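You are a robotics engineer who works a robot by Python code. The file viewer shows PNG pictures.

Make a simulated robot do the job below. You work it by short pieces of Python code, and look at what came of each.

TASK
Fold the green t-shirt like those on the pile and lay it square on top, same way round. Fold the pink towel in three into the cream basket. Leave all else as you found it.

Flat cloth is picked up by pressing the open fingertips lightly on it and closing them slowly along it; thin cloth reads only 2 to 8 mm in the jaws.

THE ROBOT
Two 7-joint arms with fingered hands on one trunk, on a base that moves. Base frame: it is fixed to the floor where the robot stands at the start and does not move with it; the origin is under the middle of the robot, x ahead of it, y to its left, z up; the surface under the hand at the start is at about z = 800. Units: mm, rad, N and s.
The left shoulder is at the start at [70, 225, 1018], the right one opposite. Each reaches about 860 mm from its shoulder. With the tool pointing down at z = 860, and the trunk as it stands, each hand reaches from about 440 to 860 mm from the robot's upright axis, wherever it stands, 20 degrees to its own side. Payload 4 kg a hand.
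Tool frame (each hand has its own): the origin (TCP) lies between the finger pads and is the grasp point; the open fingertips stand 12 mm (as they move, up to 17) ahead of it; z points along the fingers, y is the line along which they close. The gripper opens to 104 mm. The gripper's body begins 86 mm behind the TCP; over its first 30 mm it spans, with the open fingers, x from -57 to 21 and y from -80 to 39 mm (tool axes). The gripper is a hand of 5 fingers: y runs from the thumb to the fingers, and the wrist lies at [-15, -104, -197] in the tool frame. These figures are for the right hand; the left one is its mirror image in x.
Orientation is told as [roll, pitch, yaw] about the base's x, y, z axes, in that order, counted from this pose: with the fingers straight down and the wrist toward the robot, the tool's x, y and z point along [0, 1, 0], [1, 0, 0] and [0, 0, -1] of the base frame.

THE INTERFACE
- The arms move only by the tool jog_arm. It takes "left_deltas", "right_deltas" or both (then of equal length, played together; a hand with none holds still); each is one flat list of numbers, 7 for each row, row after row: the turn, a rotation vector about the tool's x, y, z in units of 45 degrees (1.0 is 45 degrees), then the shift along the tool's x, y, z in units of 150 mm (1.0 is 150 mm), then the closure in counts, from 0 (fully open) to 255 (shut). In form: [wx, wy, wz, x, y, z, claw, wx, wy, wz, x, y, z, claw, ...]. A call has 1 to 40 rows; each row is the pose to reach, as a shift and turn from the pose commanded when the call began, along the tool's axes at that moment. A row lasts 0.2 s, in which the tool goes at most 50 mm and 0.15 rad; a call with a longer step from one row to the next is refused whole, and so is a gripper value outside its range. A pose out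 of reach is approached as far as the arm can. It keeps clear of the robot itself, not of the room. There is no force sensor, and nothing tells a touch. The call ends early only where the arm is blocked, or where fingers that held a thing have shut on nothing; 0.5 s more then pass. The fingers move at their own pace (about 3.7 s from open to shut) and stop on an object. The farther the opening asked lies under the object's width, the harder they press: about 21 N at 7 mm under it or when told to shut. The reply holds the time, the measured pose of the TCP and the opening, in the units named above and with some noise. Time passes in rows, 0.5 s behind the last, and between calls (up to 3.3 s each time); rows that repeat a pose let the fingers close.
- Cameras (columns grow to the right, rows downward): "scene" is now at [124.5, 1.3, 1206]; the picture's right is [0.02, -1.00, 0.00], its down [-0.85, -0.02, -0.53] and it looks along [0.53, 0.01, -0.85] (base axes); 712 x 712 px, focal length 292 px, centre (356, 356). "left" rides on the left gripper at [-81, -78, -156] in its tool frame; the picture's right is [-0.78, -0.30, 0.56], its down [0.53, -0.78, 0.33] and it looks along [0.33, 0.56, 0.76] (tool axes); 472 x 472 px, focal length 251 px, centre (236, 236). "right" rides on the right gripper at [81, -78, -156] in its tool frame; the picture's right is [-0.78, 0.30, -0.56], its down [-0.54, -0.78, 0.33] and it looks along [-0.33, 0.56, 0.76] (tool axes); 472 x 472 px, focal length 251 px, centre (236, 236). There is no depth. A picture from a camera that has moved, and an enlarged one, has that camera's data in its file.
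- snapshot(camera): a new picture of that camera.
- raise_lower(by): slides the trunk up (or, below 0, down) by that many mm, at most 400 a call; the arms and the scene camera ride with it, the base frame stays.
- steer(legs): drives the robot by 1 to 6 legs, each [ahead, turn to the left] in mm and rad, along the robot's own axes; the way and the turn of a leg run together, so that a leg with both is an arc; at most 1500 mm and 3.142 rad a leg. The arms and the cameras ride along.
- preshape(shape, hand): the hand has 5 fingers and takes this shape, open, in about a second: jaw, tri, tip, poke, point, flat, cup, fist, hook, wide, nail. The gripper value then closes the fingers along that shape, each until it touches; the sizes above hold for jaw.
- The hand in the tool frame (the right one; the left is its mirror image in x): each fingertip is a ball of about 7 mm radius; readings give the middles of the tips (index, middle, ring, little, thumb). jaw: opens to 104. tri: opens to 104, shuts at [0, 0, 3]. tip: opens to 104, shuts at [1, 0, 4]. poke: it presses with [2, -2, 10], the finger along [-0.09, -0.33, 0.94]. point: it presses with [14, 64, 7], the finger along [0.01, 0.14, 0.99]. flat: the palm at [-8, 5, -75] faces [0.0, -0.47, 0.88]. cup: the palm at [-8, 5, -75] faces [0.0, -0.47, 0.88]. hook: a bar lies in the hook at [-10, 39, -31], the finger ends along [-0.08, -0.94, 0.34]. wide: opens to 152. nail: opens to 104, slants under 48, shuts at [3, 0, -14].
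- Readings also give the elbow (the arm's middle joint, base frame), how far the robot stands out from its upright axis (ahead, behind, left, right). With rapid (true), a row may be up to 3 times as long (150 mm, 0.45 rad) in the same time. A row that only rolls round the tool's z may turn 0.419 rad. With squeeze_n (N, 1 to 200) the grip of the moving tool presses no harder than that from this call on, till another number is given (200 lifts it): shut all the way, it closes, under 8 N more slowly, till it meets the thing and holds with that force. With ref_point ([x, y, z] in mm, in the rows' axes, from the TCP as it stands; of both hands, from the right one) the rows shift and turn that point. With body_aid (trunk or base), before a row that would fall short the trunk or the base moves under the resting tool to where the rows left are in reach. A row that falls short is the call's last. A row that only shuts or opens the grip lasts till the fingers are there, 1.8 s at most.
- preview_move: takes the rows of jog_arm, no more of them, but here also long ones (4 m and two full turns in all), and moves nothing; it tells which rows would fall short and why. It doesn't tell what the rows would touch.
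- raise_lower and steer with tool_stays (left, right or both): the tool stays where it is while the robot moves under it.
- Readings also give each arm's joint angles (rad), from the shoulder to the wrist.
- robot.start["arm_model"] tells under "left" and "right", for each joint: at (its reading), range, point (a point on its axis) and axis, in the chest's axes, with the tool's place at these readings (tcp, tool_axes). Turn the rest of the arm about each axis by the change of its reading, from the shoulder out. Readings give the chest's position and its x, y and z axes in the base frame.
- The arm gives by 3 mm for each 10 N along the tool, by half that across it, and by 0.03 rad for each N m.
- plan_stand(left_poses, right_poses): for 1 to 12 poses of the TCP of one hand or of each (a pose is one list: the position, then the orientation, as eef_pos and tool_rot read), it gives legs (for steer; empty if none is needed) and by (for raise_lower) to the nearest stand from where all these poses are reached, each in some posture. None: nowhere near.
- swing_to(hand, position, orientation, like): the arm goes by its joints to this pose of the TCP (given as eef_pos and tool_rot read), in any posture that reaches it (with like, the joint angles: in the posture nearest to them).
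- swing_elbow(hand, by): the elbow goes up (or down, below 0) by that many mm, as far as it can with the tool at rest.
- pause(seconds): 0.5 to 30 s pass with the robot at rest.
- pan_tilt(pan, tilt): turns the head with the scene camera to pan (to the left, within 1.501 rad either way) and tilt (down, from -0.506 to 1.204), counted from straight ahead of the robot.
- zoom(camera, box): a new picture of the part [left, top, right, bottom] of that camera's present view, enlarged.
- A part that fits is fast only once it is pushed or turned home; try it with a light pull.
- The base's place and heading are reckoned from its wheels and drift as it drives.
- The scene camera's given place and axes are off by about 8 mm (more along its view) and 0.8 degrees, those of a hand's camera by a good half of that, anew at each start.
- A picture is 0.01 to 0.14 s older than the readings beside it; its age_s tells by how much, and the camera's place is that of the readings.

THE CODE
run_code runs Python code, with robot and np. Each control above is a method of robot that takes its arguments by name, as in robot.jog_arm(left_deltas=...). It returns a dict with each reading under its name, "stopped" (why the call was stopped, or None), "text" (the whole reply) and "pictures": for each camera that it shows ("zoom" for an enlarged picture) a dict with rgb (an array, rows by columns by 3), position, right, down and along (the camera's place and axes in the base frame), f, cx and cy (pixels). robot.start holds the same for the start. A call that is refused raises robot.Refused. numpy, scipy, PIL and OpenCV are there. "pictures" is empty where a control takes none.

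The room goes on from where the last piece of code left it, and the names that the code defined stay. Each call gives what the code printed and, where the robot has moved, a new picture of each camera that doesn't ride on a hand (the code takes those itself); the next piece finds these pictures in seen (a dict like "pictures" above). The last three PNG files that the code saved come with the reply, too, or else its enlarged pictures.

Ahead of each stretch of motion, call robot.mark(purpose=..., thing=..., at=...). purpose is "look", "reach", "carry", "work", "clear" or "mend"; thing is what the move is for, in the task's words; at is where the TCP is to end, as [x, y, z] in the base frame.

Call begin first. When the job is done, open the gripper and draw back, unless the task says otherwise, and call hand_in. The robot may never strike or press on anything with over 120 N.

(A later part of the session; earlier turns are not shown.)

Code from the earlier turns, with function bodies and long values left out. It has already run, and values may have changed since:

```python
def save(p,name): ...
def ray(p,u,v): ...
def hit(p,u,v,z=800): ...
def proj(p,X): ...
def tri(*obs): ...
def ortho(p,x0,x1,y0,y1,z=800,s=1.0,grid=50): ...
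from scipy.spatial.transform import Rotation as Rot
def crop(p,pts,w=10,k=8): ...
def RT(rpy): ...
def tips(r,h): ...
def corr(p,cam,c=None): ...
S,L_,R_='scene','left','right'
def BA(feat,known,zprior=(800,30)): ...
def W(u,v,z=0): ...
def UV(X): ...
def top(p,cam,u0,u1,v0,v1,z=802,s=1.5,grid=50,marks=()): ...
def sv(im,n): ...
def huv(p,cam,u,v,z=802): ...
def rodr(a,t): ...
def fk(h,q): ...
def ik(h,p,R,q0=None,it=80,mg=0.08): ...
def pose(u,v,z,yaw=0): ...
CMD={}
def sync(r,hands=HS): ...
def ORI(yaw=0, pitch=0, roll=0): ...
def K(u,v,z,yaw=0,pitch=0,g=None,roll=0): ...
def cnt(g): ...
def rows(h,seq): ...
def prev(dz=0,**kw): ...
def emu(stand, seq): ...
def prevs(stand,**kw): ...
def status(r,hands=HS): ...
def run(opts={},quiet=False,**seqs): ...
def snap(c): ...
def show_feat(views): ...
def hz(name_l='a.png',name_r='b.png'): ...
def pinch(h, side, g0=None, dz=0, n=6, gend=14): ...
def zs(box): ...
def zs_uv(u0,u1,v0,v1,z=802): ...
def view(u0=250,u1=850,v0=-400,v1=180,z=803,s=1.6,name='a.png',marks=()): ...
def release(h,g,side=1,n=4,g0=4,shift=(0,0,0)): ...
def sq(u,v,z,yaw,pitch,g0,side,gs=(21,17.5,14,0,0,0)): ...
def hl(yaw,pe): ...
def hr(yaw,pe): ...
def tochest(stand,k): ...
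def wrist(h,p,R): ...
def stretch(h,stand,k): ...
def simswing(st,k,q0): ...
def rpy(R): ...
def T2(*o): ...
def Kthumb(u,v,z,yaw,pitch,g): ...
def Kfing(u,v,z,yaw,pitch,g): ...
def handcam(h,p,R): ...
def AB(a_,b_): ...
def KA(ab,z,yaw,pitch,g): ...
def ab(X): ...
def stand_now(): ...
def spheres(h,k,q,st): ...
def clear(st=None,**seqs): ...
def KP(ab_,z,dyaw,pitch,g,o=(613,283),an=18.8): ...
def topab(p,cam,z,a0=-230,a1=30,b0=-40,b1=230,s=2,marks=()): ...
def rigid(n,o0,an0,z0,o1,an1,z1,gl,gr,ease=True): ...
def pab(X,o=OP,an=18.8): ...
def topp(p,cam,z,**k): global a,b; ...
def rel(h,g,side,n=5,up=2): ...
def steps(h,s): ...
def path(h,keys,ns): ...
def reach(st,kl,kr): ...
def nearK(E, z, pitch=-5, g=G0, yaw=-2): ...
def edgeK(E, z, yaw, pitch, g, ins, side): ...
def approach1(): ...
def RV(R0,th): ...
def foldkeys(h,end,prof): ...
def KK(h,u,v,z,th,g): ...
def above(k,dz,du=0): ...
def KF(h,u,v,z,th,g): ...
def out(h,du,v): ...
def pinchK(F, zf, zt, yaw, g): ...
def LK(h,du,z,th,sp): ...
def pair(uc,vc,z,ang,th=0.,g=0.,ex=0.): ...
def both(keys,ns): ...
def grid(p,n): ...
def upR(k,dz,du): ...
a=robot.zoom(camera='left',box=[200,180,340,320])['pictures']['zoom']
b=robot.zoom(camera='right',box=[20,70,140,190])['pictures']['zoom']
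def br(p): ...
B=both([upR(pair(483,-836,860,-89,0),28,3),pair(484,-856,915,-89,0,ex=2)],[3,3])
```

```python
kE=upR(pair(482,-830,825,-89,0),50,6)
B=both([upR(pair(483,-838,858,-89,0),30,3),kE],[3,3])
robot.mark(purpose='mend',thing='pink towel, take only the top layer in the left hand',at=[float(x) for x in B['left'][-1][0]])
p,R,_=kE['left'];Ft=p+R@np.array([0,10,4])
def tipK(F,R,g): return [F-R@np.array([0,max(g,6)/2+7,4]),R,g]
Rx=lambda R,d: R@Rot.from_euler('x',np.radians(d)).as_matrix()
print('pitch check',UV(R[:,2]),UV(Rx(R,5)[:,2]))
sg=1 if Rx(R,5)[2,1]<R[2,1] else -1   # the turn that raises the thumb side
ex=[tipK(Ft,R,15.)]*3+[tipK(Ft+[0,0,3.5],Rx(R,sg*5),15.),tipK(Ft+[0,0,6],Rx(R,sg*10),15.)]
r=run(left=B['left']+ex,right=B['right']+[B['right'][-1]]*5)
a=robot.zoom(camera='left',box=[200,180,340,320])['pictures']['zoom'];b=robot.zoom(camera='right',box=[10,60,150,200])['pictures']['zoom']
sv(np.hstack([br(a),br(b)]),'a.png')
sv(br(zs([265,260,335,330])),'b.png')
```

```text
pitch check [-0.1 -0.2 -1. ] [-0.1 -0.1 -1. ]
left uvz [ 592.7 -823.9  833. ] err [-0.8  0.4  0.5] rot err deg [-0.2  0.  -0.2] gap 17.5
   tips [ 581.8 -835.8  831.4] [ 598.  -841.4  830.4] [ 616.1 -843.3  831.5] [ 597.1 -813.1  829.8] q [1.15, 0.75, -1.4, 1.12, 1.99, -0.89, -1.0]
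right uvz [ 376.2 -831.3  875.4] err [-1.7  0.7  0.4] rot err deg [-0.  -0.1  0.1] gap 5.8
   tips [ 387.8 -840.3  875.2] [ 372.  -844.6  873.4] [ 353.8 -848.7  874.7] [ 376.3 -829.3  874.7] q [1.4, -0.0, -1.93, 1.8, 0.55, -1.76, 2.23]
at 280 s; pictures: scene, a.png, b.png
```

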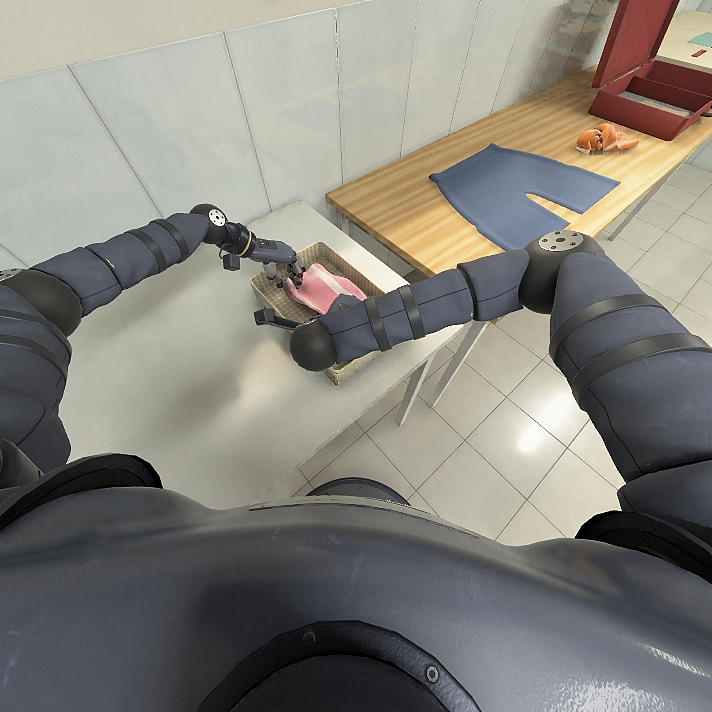

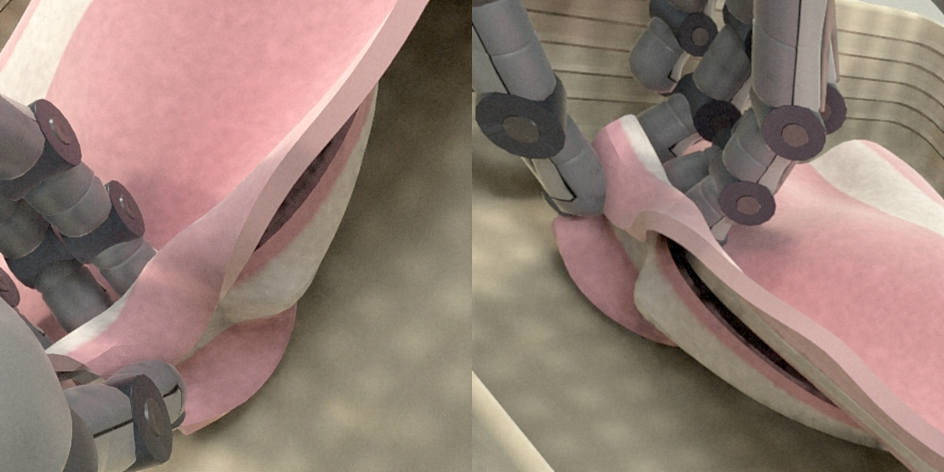

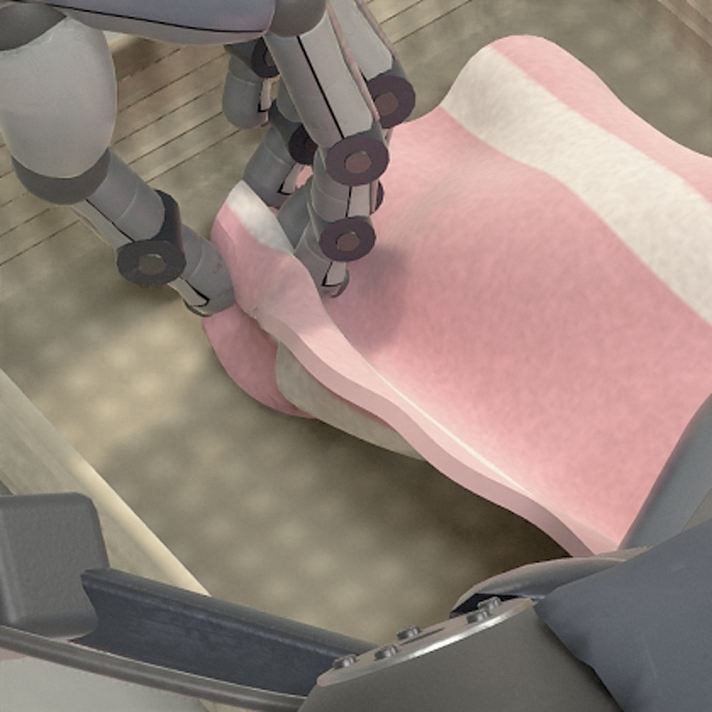

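```python
a=robot.zoom(camera='left',box=[200,240,300,340])['pictures']['zoom'];b=robot.zoom(camera='right',box=[25,80,105,160])['pictures']['zoom'];c=zs([275,272,315,312])
grid(a,'a.png');grid(b,'b.png');grid(c,'c.png')
```

```text
at 280 s; pictures: a.png, b.png, c.png
```

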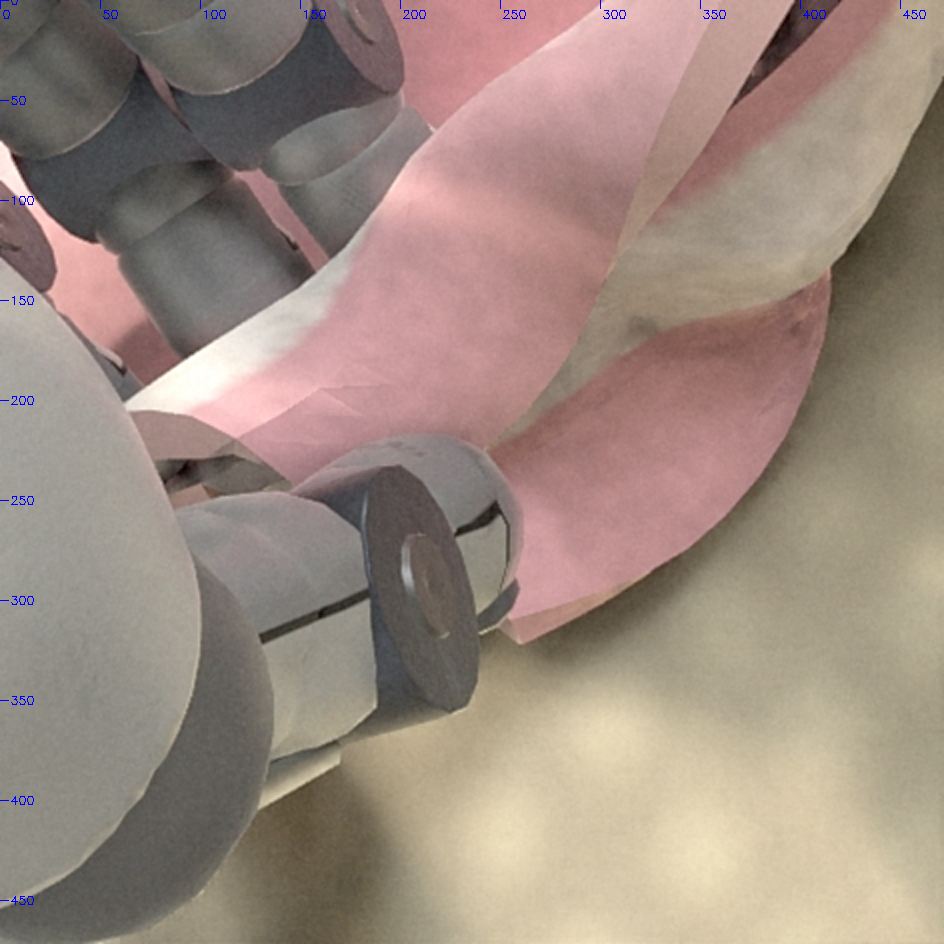

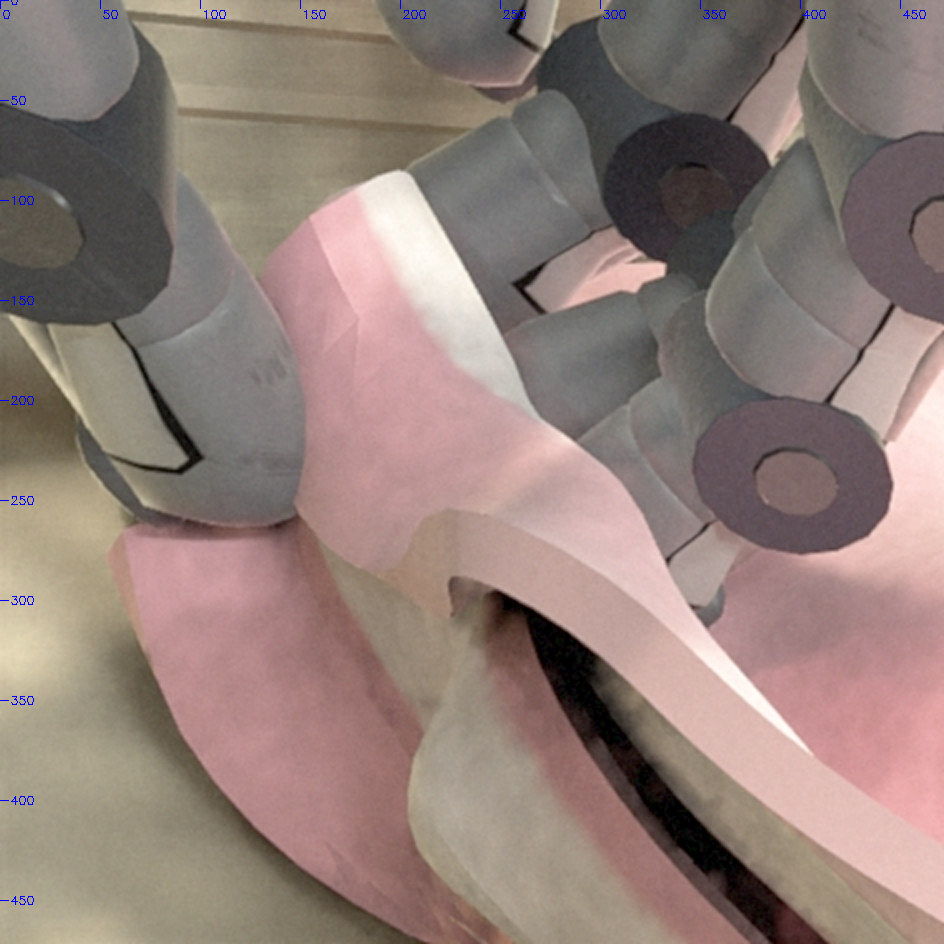

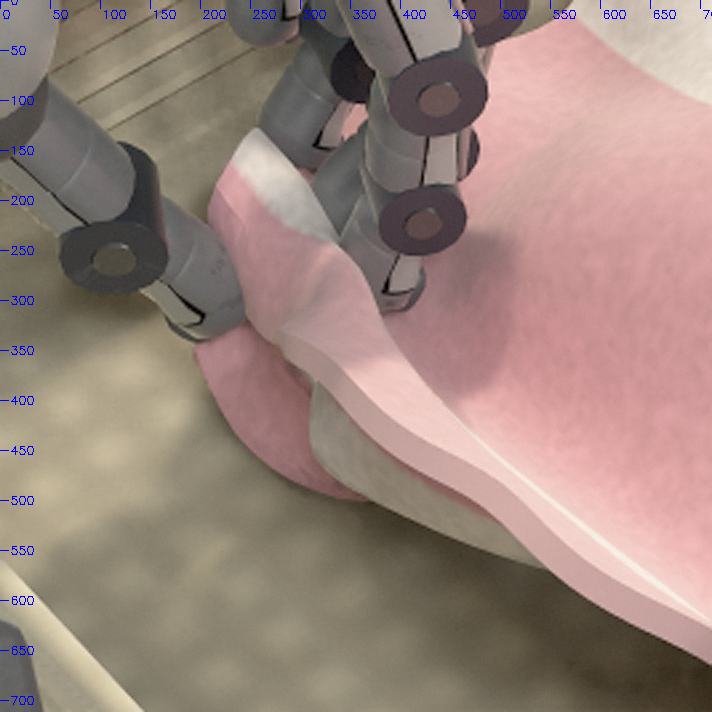

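```python
p,R,_=CMD['left'];Ft=p+R@np.array([0,14.5,4]);print(UV(Ft))
sl=[tipK(Ft,R,21.),tipK(Ft,R,28.),tipK(Ft+W(0,0,3),R,28.),tipK(Ft+W(-2,0,12),R,28.),tipK(Ft+W(-5,0,22),R,28.),tipK(Ft+W(-7,0,28),R,28.)]
robot.mark(purpose='mend',thing='pink towel, free the top layer from the fold',at=[float(x) for x in sl[-1][0]])
r=run(left=sl)
a=robot.zoom(camera='left',box=[200,140,420,360])['pictures']['zoom'];b=robot.zoom(camera='right',box=[10,60,170,220])['pictures']['zoom'];c=zs([270,255,340,325])
grid(a,'a.png');grid(b,'b.png');grid(c,'c.png')
```

```text
[ 588.8 -838.2  829.5]
left uvz [ 586.9 -818.3  860.3] err [-1.5 -0.2  0.2] rot err deg [-0.2  0.  -0.3] gap 28.5
   tips [ 574.4 -837.   858.5] [ 590.6 -842.   857.4] [ 605.7 -846.6  860.5] [ 592.6 -797.7  855.5] q [1.18, 0.8, -1.39, 1.22, 1.96, -0.91, -0.92]
at 282 s; pictures: scene, a.png, b.png, c.png
```

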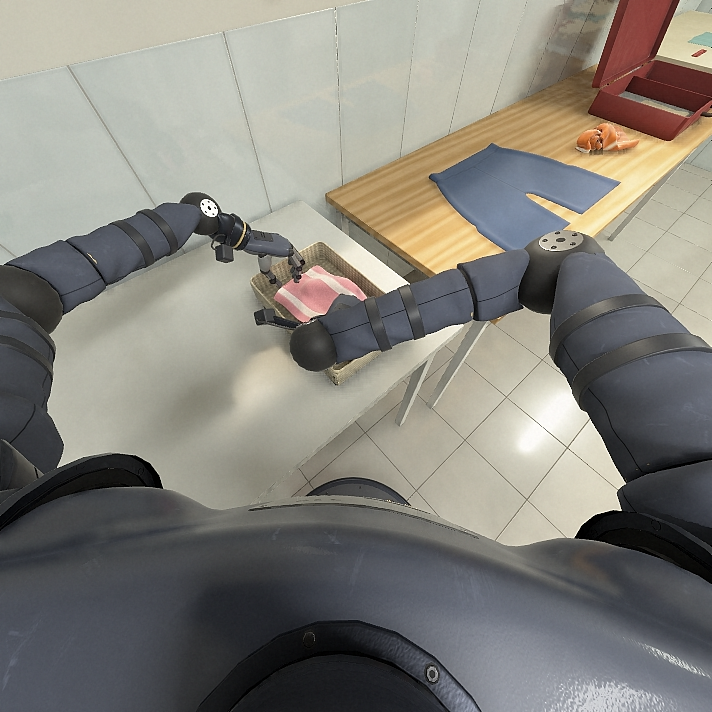

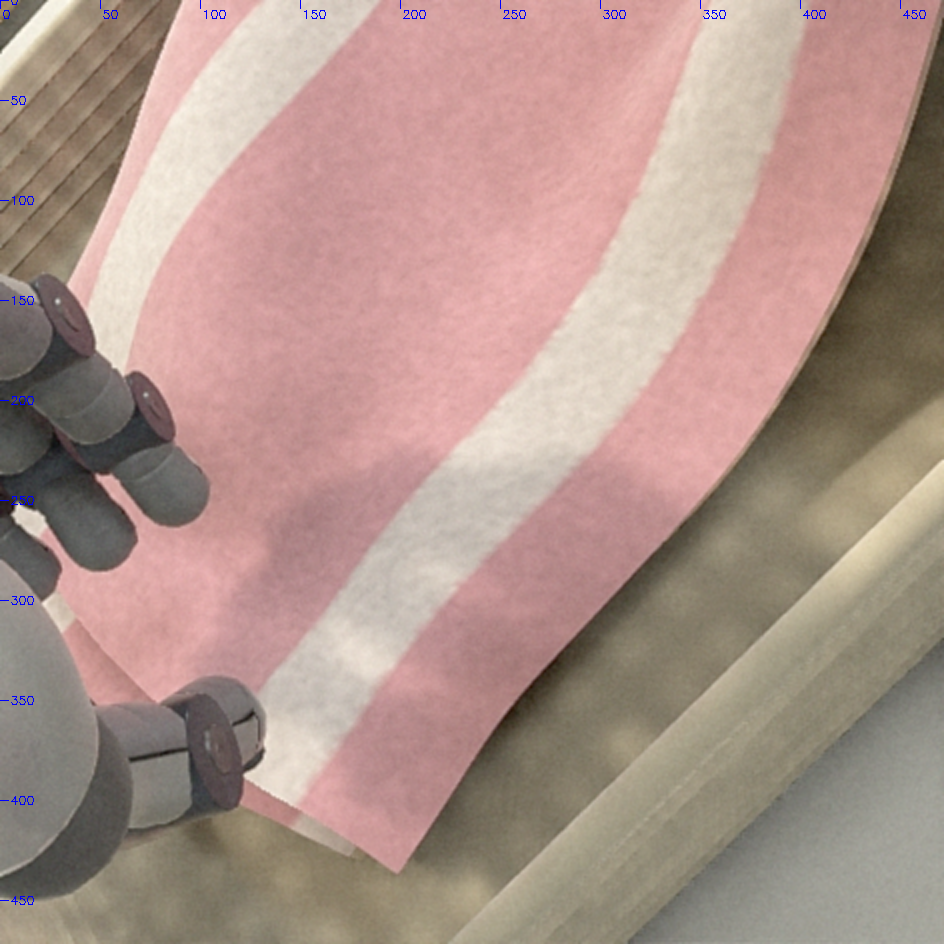

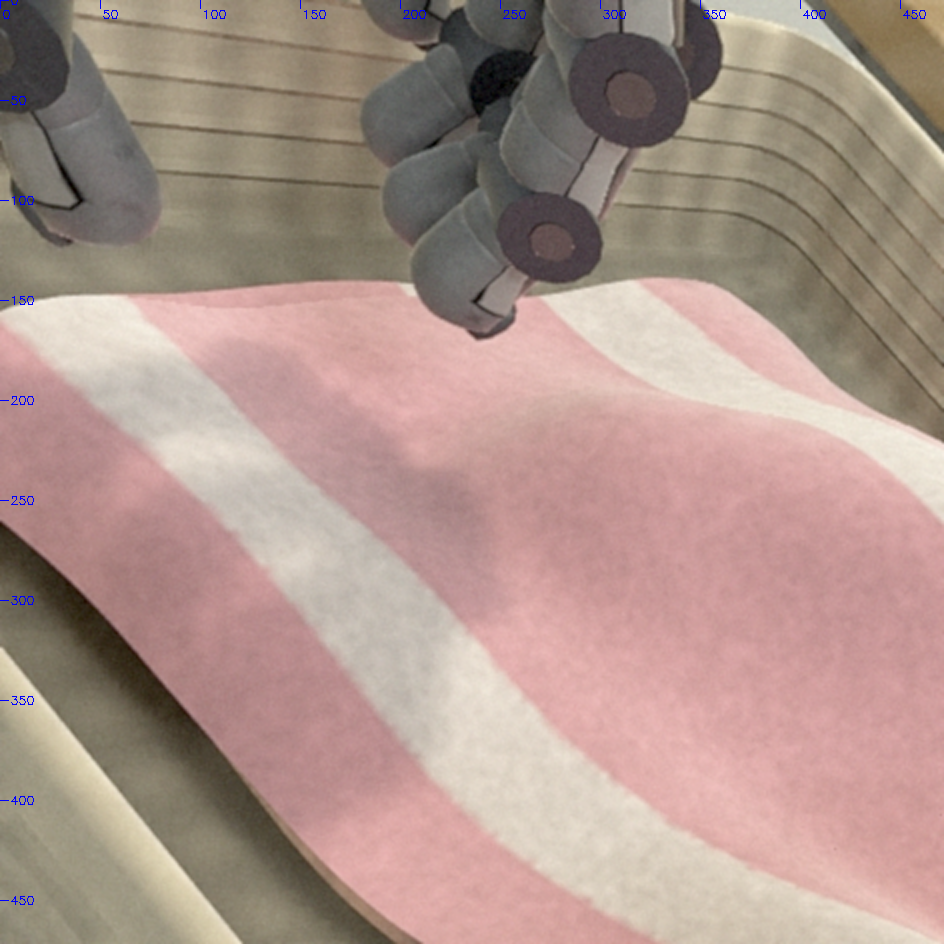

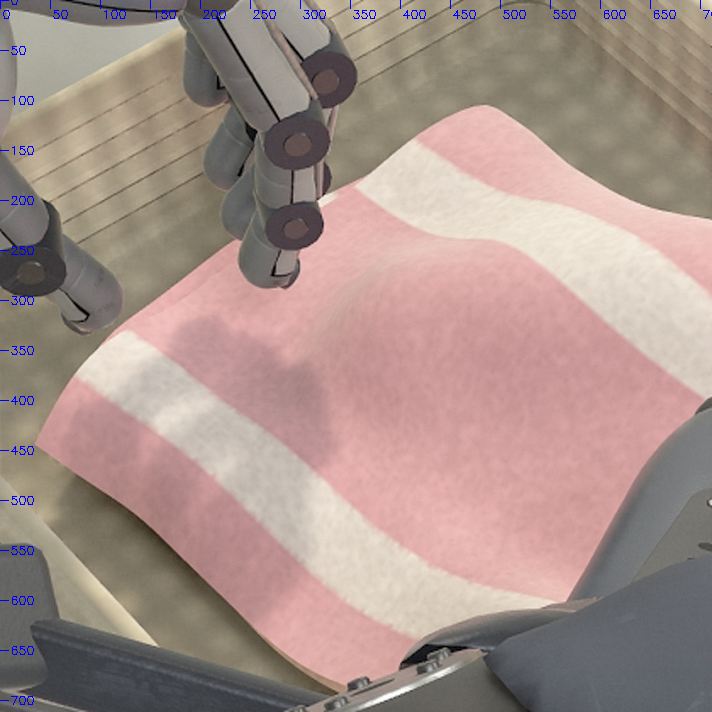

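```python
print('corner',T2((a,L_,198,437),(c,S,36,444)))
print('stripe/side',T2((a,L_,153,407),(c,S,76,377)),T2((a,L_,153,407),(b,R_,1,157)))
HL=snap('left');HR=snap('right');P=zs([230,230,400,400])
ims=[]
for z in (815,825,835):
    ims.append(np.hstack([top(P,S,470,660,-900,-740,z=z,s=2),top(HL,L_,470,660,-900,-740,z=z,s=2),top(HR,R_,470,660,-900,-740,z=z,s=2)]))
sv(np.vstack(ims),'a.png');sv(np.hstack([HL['rgb'],HR['rgb']]).astype(np.uint8),'b.png')
```

```text
corner (array([ 594.7, -772.5,  819.6]), [0.2, 0.2])
stripe/side (array([ 599.5, -788.7,  827.6]), [0.7, 0.7]) (array([ 598.4, -789.6,  830.4]), [2.6, 2.6])
at 282 s; pictures: a.png, b.png
```

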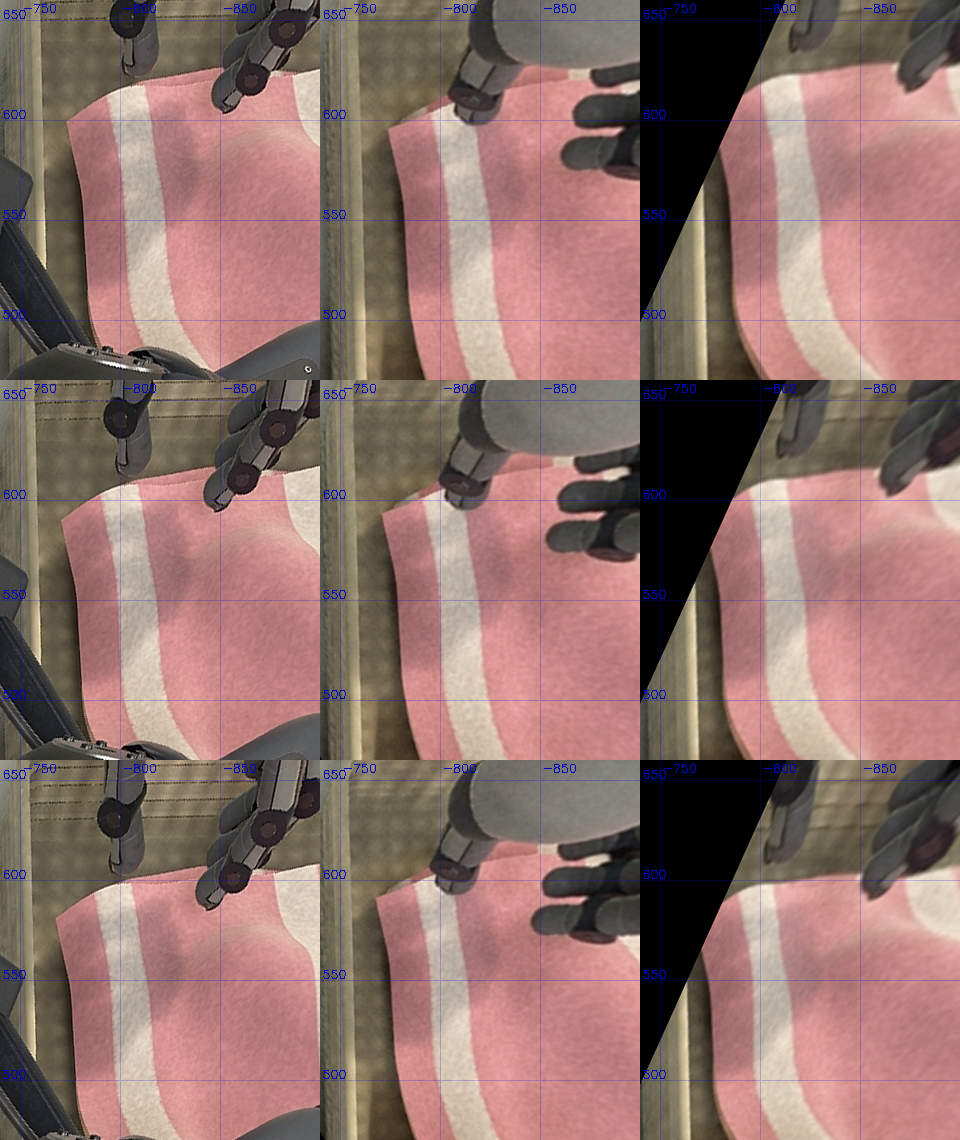

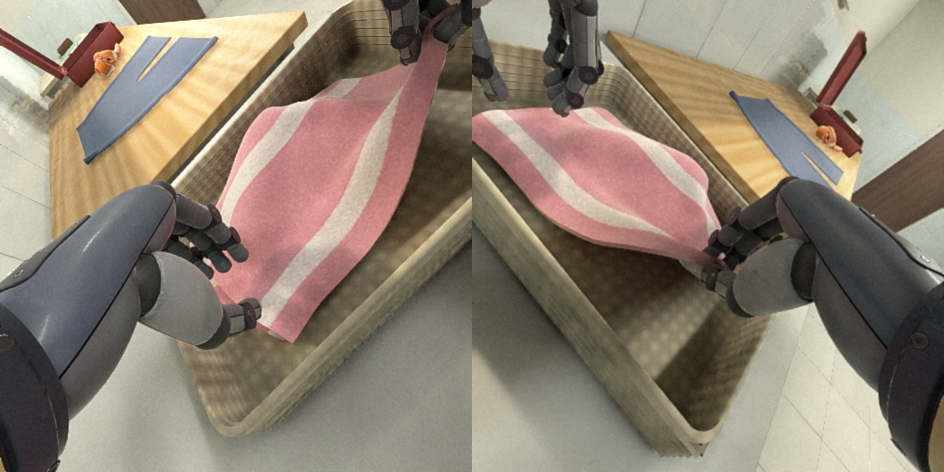

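```python
Ra=ORI(-111,5);Rb=ORI(-108,-6)
ks=[tipK(W(582,-836,836),Ra,28.),tipK(W(582,-837,823),Ra,28.),tipK(W(582,-867,823),Ra,28.),tipK(W(576,-862,850),Ra,28.),tipK(W(560,-834,852),Rb,28.)]
sl=path('left',ks,[2,2,4,2,3]);print(steps('left',sl));clear(left=sl)
print([UV(k[0]+k[1]@[0,-21.5,2.7]) for k in ks])
robot.mark(purpose='mend',thing='pink towel, draw its edge from the basket wall',at=[float(x) for x in sl[-1][0]])
r=run(left=sl)
HL=snap('left');HR=snap('right');P=zs([230,230,400,400])
ims=[]
for z in (817,828):
    ims.append(np.hstack([top(P,S,470,660,-920,-740,z=z,s=2),top(HL,L_,470,660,-920,-740,z=z,s=2),top(HR,R_,470,660,-920,-740,z=z,s=2)]))
sv(np.vstack(ims),'a.png');sv(np.hstack([HL['rgb'],HR['rgb']]).astype(np.uint8),'b.png');grid(zs([265,255,345,335]),'c.png')
```

```text
(np.float64(14.489676863026554), 0.09013207511734703)
clearance [94, 89, 90, 90, 92, 95, 98, 100, 96, 92, 82, 72, 68] worst (68, 8, 8) lowest body 847 max u 692
[array([ 597.1, -796.6,  841. ]), array([ 597.1, -797.6,  828. ]), array([ 597.1, -827.6,  828. ]), array([ 591.1, -822.6,  855. ]), array([ 573.1, -793.7,  848.9])]
left uvz [ 565.6 -813.1  854.2] err [-1.   0.6  0.4] rot err deg [ 0.1 -0.2  0.2] gap 29.4
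   tips [ 553.3 -832.1  852.6] [ 569.7 -837.3  852.8] [ 584.5 -841.2  856.8] [ 571.4 -792.8  848.7] q [1.17, 0.88, -1.44, 1.4, 1.89, -0.76, -0.85]
at 285 s; pictures: scene, a.png, b.png, c.png
```

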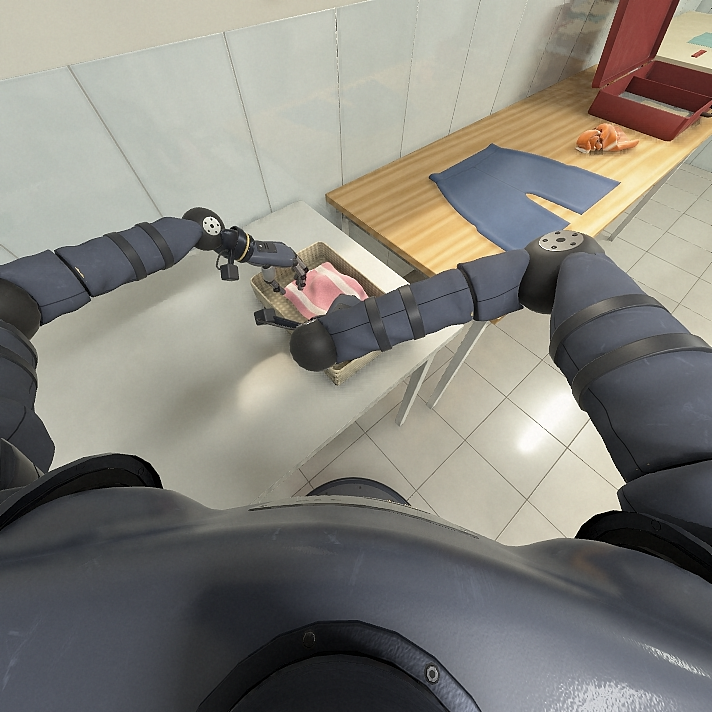

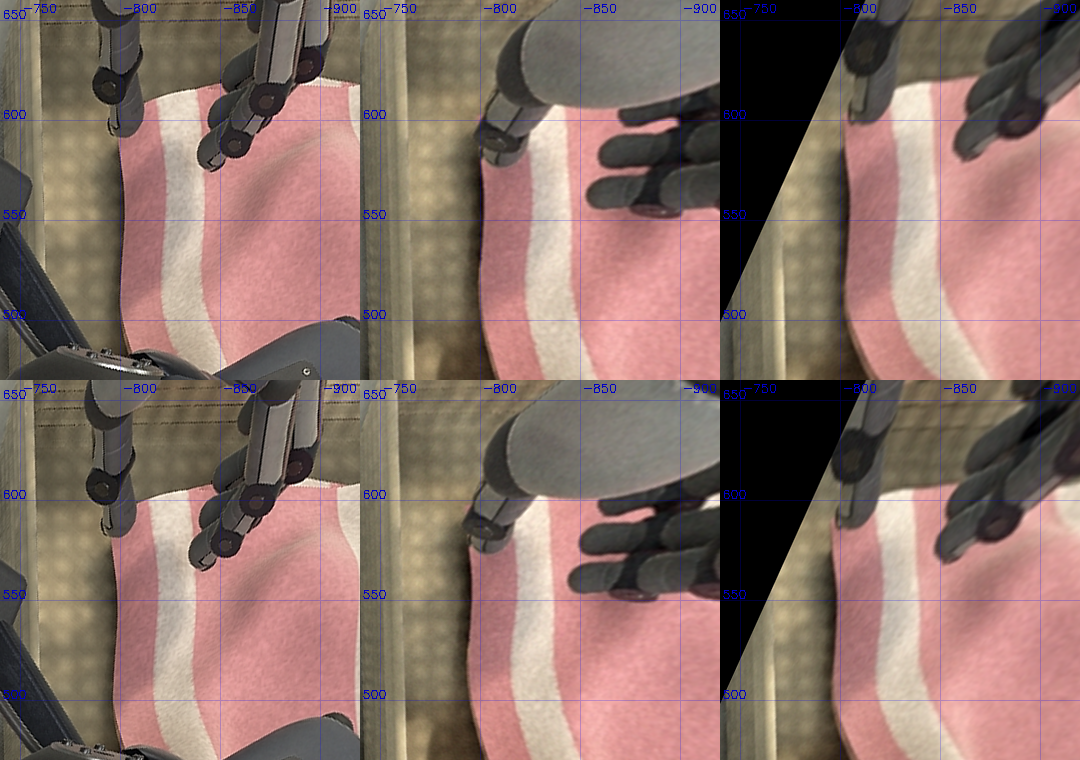

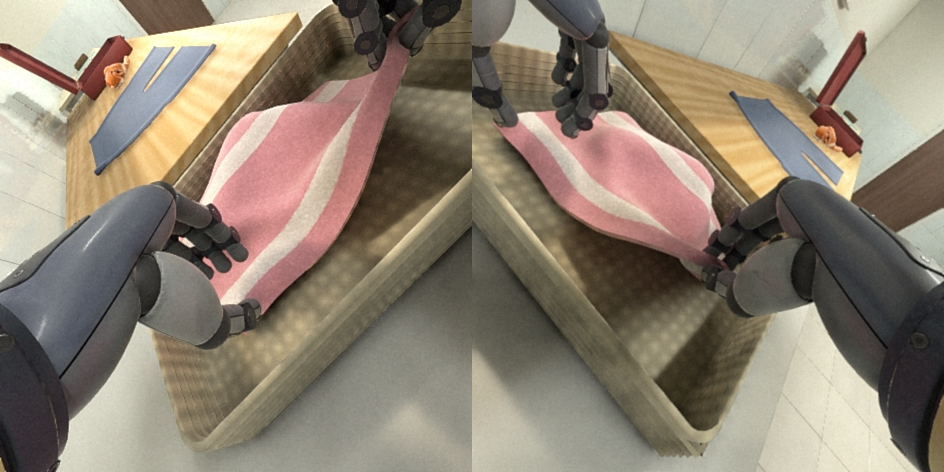

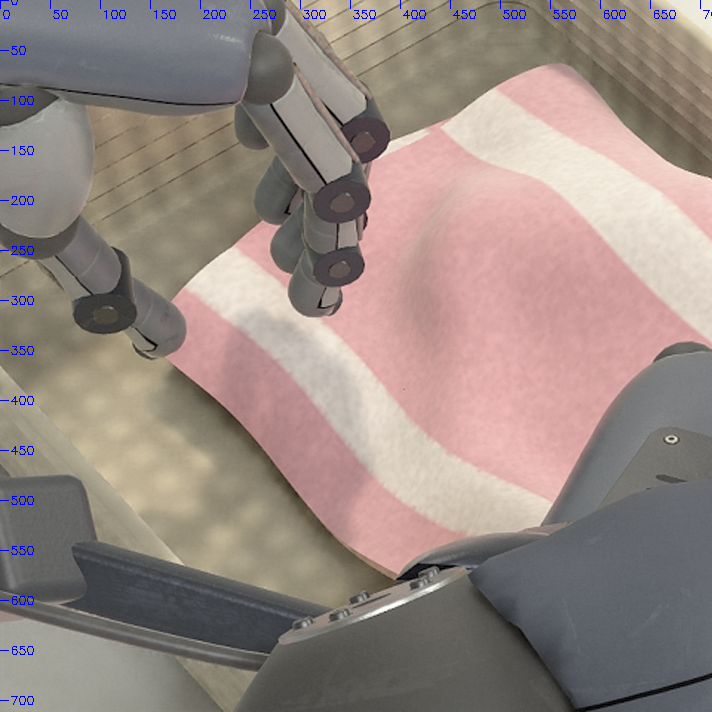

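```python
Rb=ORI(-108,-9);F=W(556,-831,818.5)
sl=path('left',[tipK(F+[0,0,12],Rb,28.),tipK(F,Rb,28.)],[2,2]);print(UV(sl[-1][0]+Rb@[0,-21.5,2.7]))
robot.mark(purpose='mend',thing='pink towel, take the top layer by its corner',at=[float(x) for x in sl[-1][0]])
r=run(left=sl)
a0_=robot.zoom(camera='left',box=[170,180,350,360])['pictures']['zoom']
sl=[tipK(F+[0,0,.5*i],Rb,g) for i,g in enumerate((24.,20.5,17.,13.5,0.,0.,0.))]
r=run(left=sl)
a=robot.zoom(camera='left',box=[170,180,350,360])['pictures']['zoom'];b=robot.zoom(camera='right',box=[10,90,150,230])['pictures']['zoom']
sv(np.hstack([br(a0_),br(a),br(b)]),'a.png');grid(zs([270,265,330,325]),'c.png')
```

```text
[ 569.  -790.9  813.1]
left uvz [ 561.1 -811.1  822.1] err [-1.5 -0.5  2.9] rot err deg [-0.2 -0.1  0.3] gap 28.8
   tips [ 548.8 -830.2  821.8] [ 565.8 -835.2  822.7] [ 580.1 -839.   825.9] [ 566.7 -791.1  815.4] q [1.05, 0.87, -1.38, 1.36, 1.96, -0.7, -0.98]
left uvz [ 557.6 -821.1  825.2] err [-1.7 -0.   1.3] rot err deg [0.1 0.1 0.3] gap 7.6
   tips [ 549.6 -829.7  822. ] [ 565.  -835.1  824.1] [ 581.2 -835.8  825.1] [ 558.3 -816.7  824.4] q [1.07, 0.84, -1.39, 1.35, 1.94, -0.7, -0.95]
at 289 s; pictures: scene, a.png, c.png
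```

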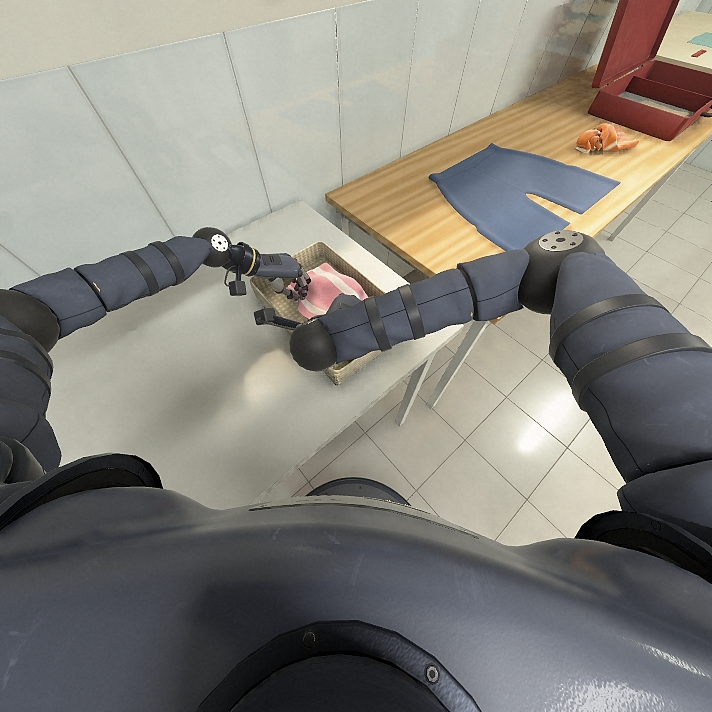

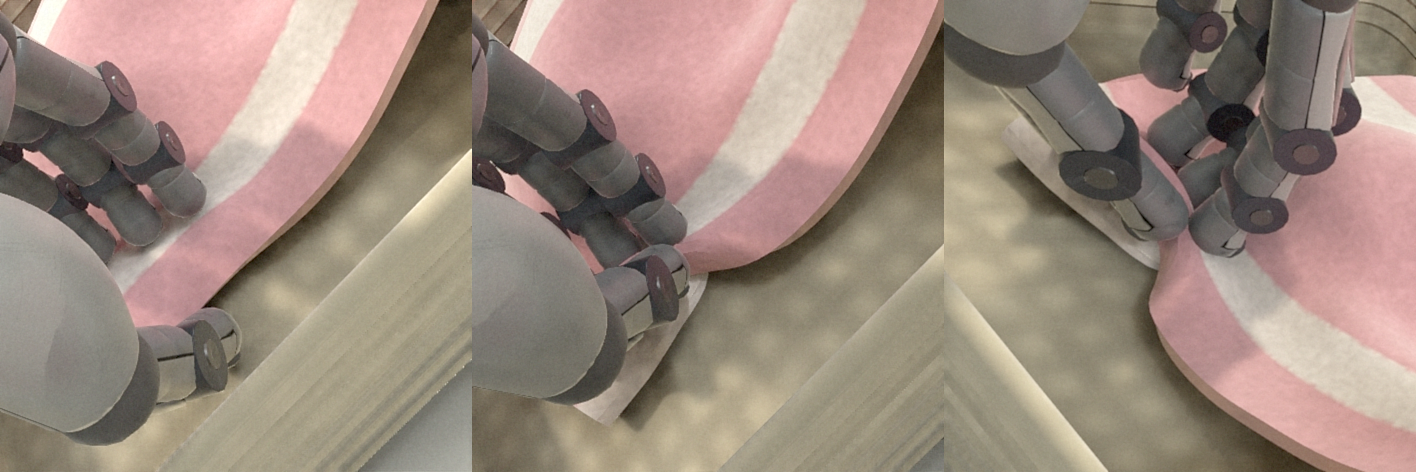

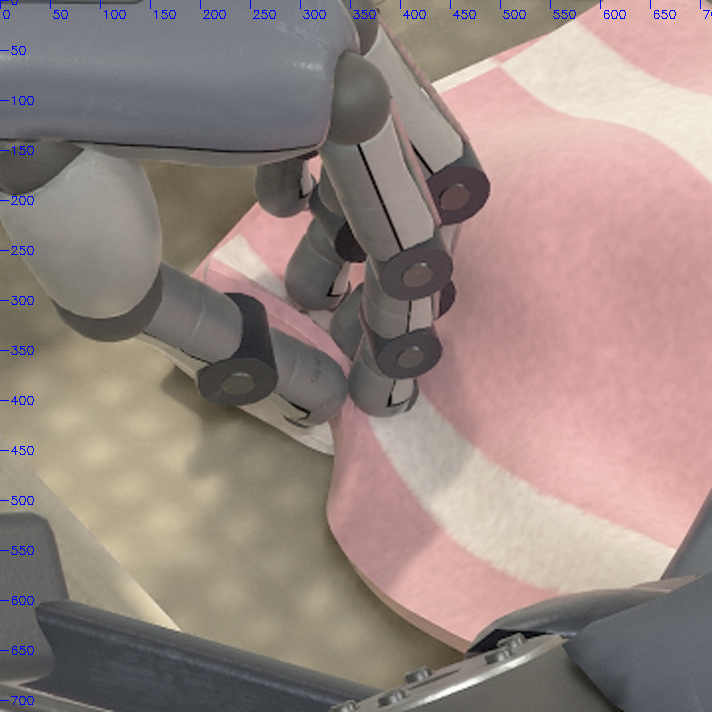

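```python
RL=CMD['left'][1].copy();RR=CMD['right'][1].copy()
def hang(v,z,th=0.,dz=12.,uc=0.,dv=0.):
    return {'left':[W(579+uc,v+2+dv,z+dz),RV2(RL,th),0.],'right':[W(374+uc,v-2,z),RV2(RR,th),0.]}
UAX=W(1,0,0)
def RV2(R,th): return Rot.from_rotvec(np.radians(th)*UAX).as_matrix()@R   # +: fingertips swing toward +v (back to the wrist side)
print(UV(RL[:,2]),UV(RV2(RL,10)[:,2]))
k1={'left':[W(562,-826,850),RL,0.],'right':[W(376,-834,882),RR,0.]}
B=both([k1,hang(-862,925)],[3,4])
robot.mark(purpose='mend',thing='pink towel, lift it by its top edge',at=[float(x) for x in B['left'][-1][0]])
r=run(**B)
sv(np.hstack([snap('left')['rgb'],snap('right')['rgb']]).astype(np.uint8),'a.png')
```

```text
[-0.  -0.1 -1. ] [-0.  0. -1.]
left uvz [ 577.  -859.6  936.8] err [-2.   0.4 -0.2] rot err deg [0.2 0.2 0.2] gap 3.0
   tips [ 567.9 -864.1  934.7] [ 584.4 -871.9  934.2] [ 600.8 -870.1  937.1] [ 575.  -857.4  936.7] q [1.31, 0.8, -1.4, 1.31, 1.94, -0.87, -0.8]
right uvz [ 372.9 -863.8  925.6] err [-1.1  0.2  0.6] rot err deg [-0.   0.   0.1] gap 5.8
   tips [ 384.5 -872.8  925.3] [ 368.7 -877.1  923.6] [ 350.5 -881.2  924.9] [ 373.  -861.8  924.9] q [1.5, 0.1, -1.85, 1.89, 0.62, -1.76, 2.16]
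at 291 s; pictures: scene, a.png
```

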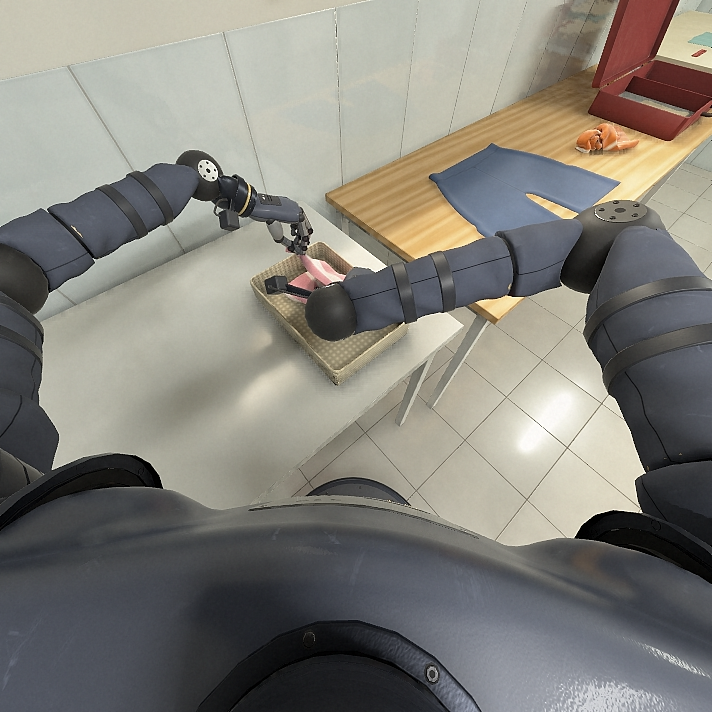

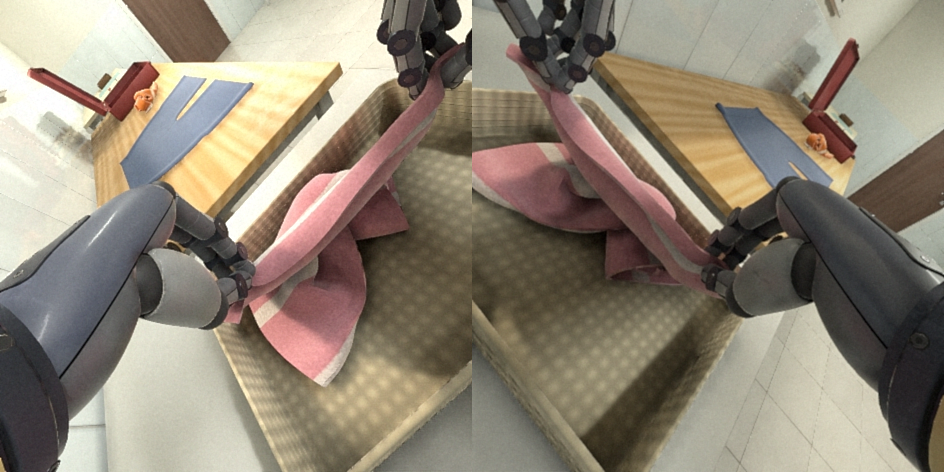

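```python
B=both([hang(-885,1050),hang(-870,1200),hang(-840,1325)],[4,4,4])
print(steps('left',B['left']),steps('right',B['right']));clear(**B)
robot.mark(purpose='mend',thing='pink towel, let it hang out straight',at=[float(x) for x in B['left'][-1][0]])
r=run(**B)
sv(np.hstack([snap('left')['rgb'],snap('right')['rgb']]).astype(np.uint8),'a.png');save(zs([130,0,480,350]),'b.png')
```

```text
(np.float64(39.07975083958969), 0.0) (np.float64(39.079750839589465), 0.0)
clearance [88, 88, 88, 88, 88, 88, 88, 88, 88, 88, 88, 88] worst (88, 8, 8) lowest body 957 max u 684
left uvz [ 577.1 -837.2 1336.7] err [-1.9  0.8 -0.3] rot err deg [0.1 0.2 0.2] gap 3.0
   tips [ 567.9 -841.8 1334.6] [ 584.4 -849.6 1334.1] [ 600.9 -847.8 1337. ] [ 575.  -835.1 1336.6] q [2.02, 0.57, -1.3, 0.83, 2.05, -1.58, -0.6]
right uvz [ 372.7 -841.4 1325.1] err [-1.3  0.6  0.1] rot err deg [-0.2  0.   0.1] gap 5.8
   tips [ 384.3 -850.5 1324.8] [ 368.5 -854.7 1323.2] [ 350.3 -858.8 1324.5] [ 372.9 -839.4 1324.4] q [2.41, 0.09, -1.57, 1.54, 1.5, -1.74, 1.68]
at 294 s; pictures: scene, a.png, b.png
```

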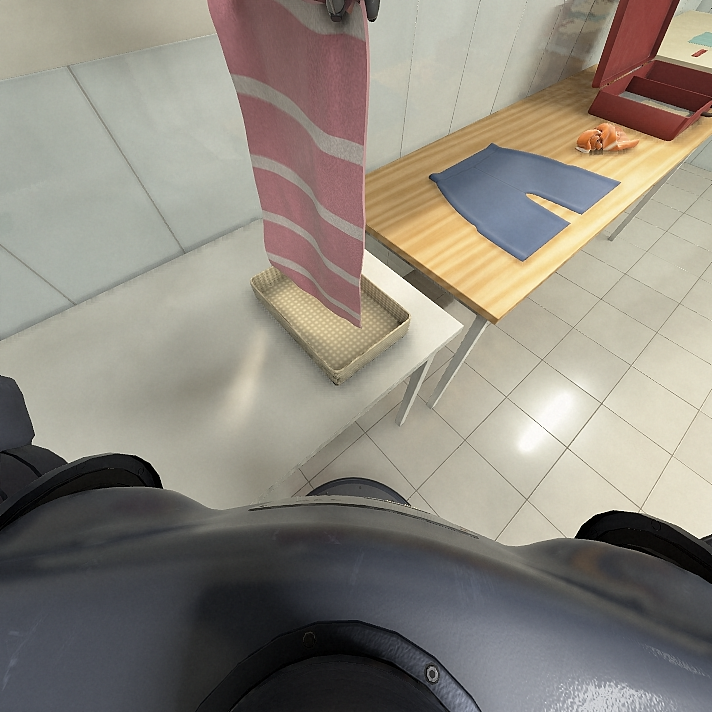

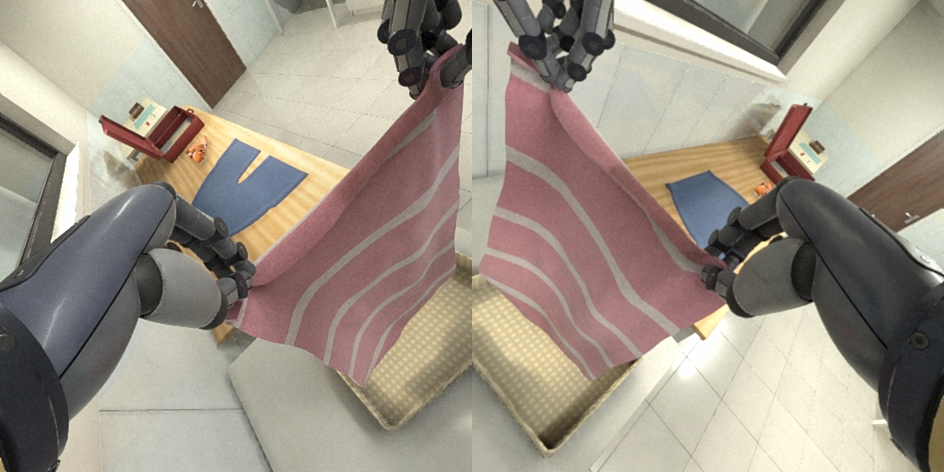

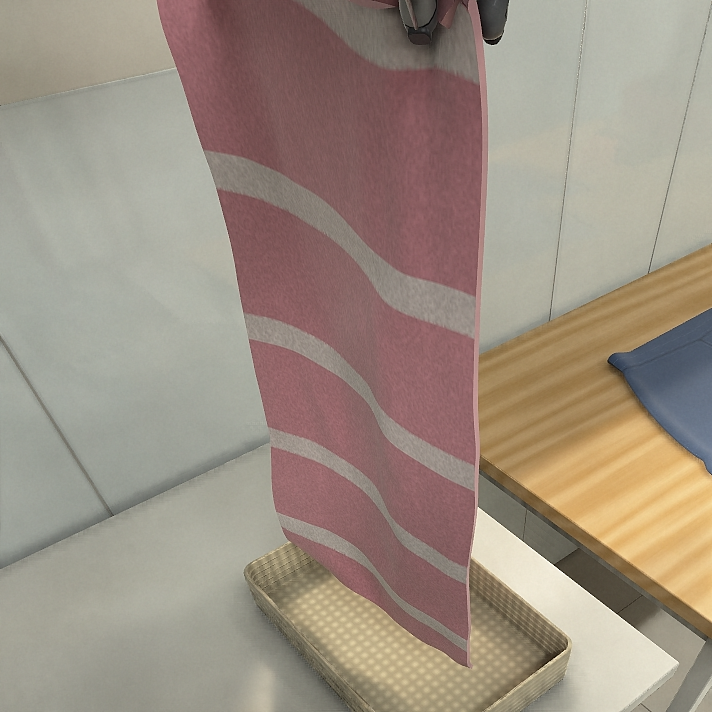

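```python
P=zs([240,180,400,340]);a=robot.zoom(camera='left',box=[272,220,472,420])['pictures']['zoom'];b=robot.zoom(camera='right',box=[0,200,200,400])['pictures']['zoom']
grid(P,'a.png');grid(a,'b.png');grid(b,'c.png')
```

```text
at 297 s; pictures: a.png, b.png, c.png
```

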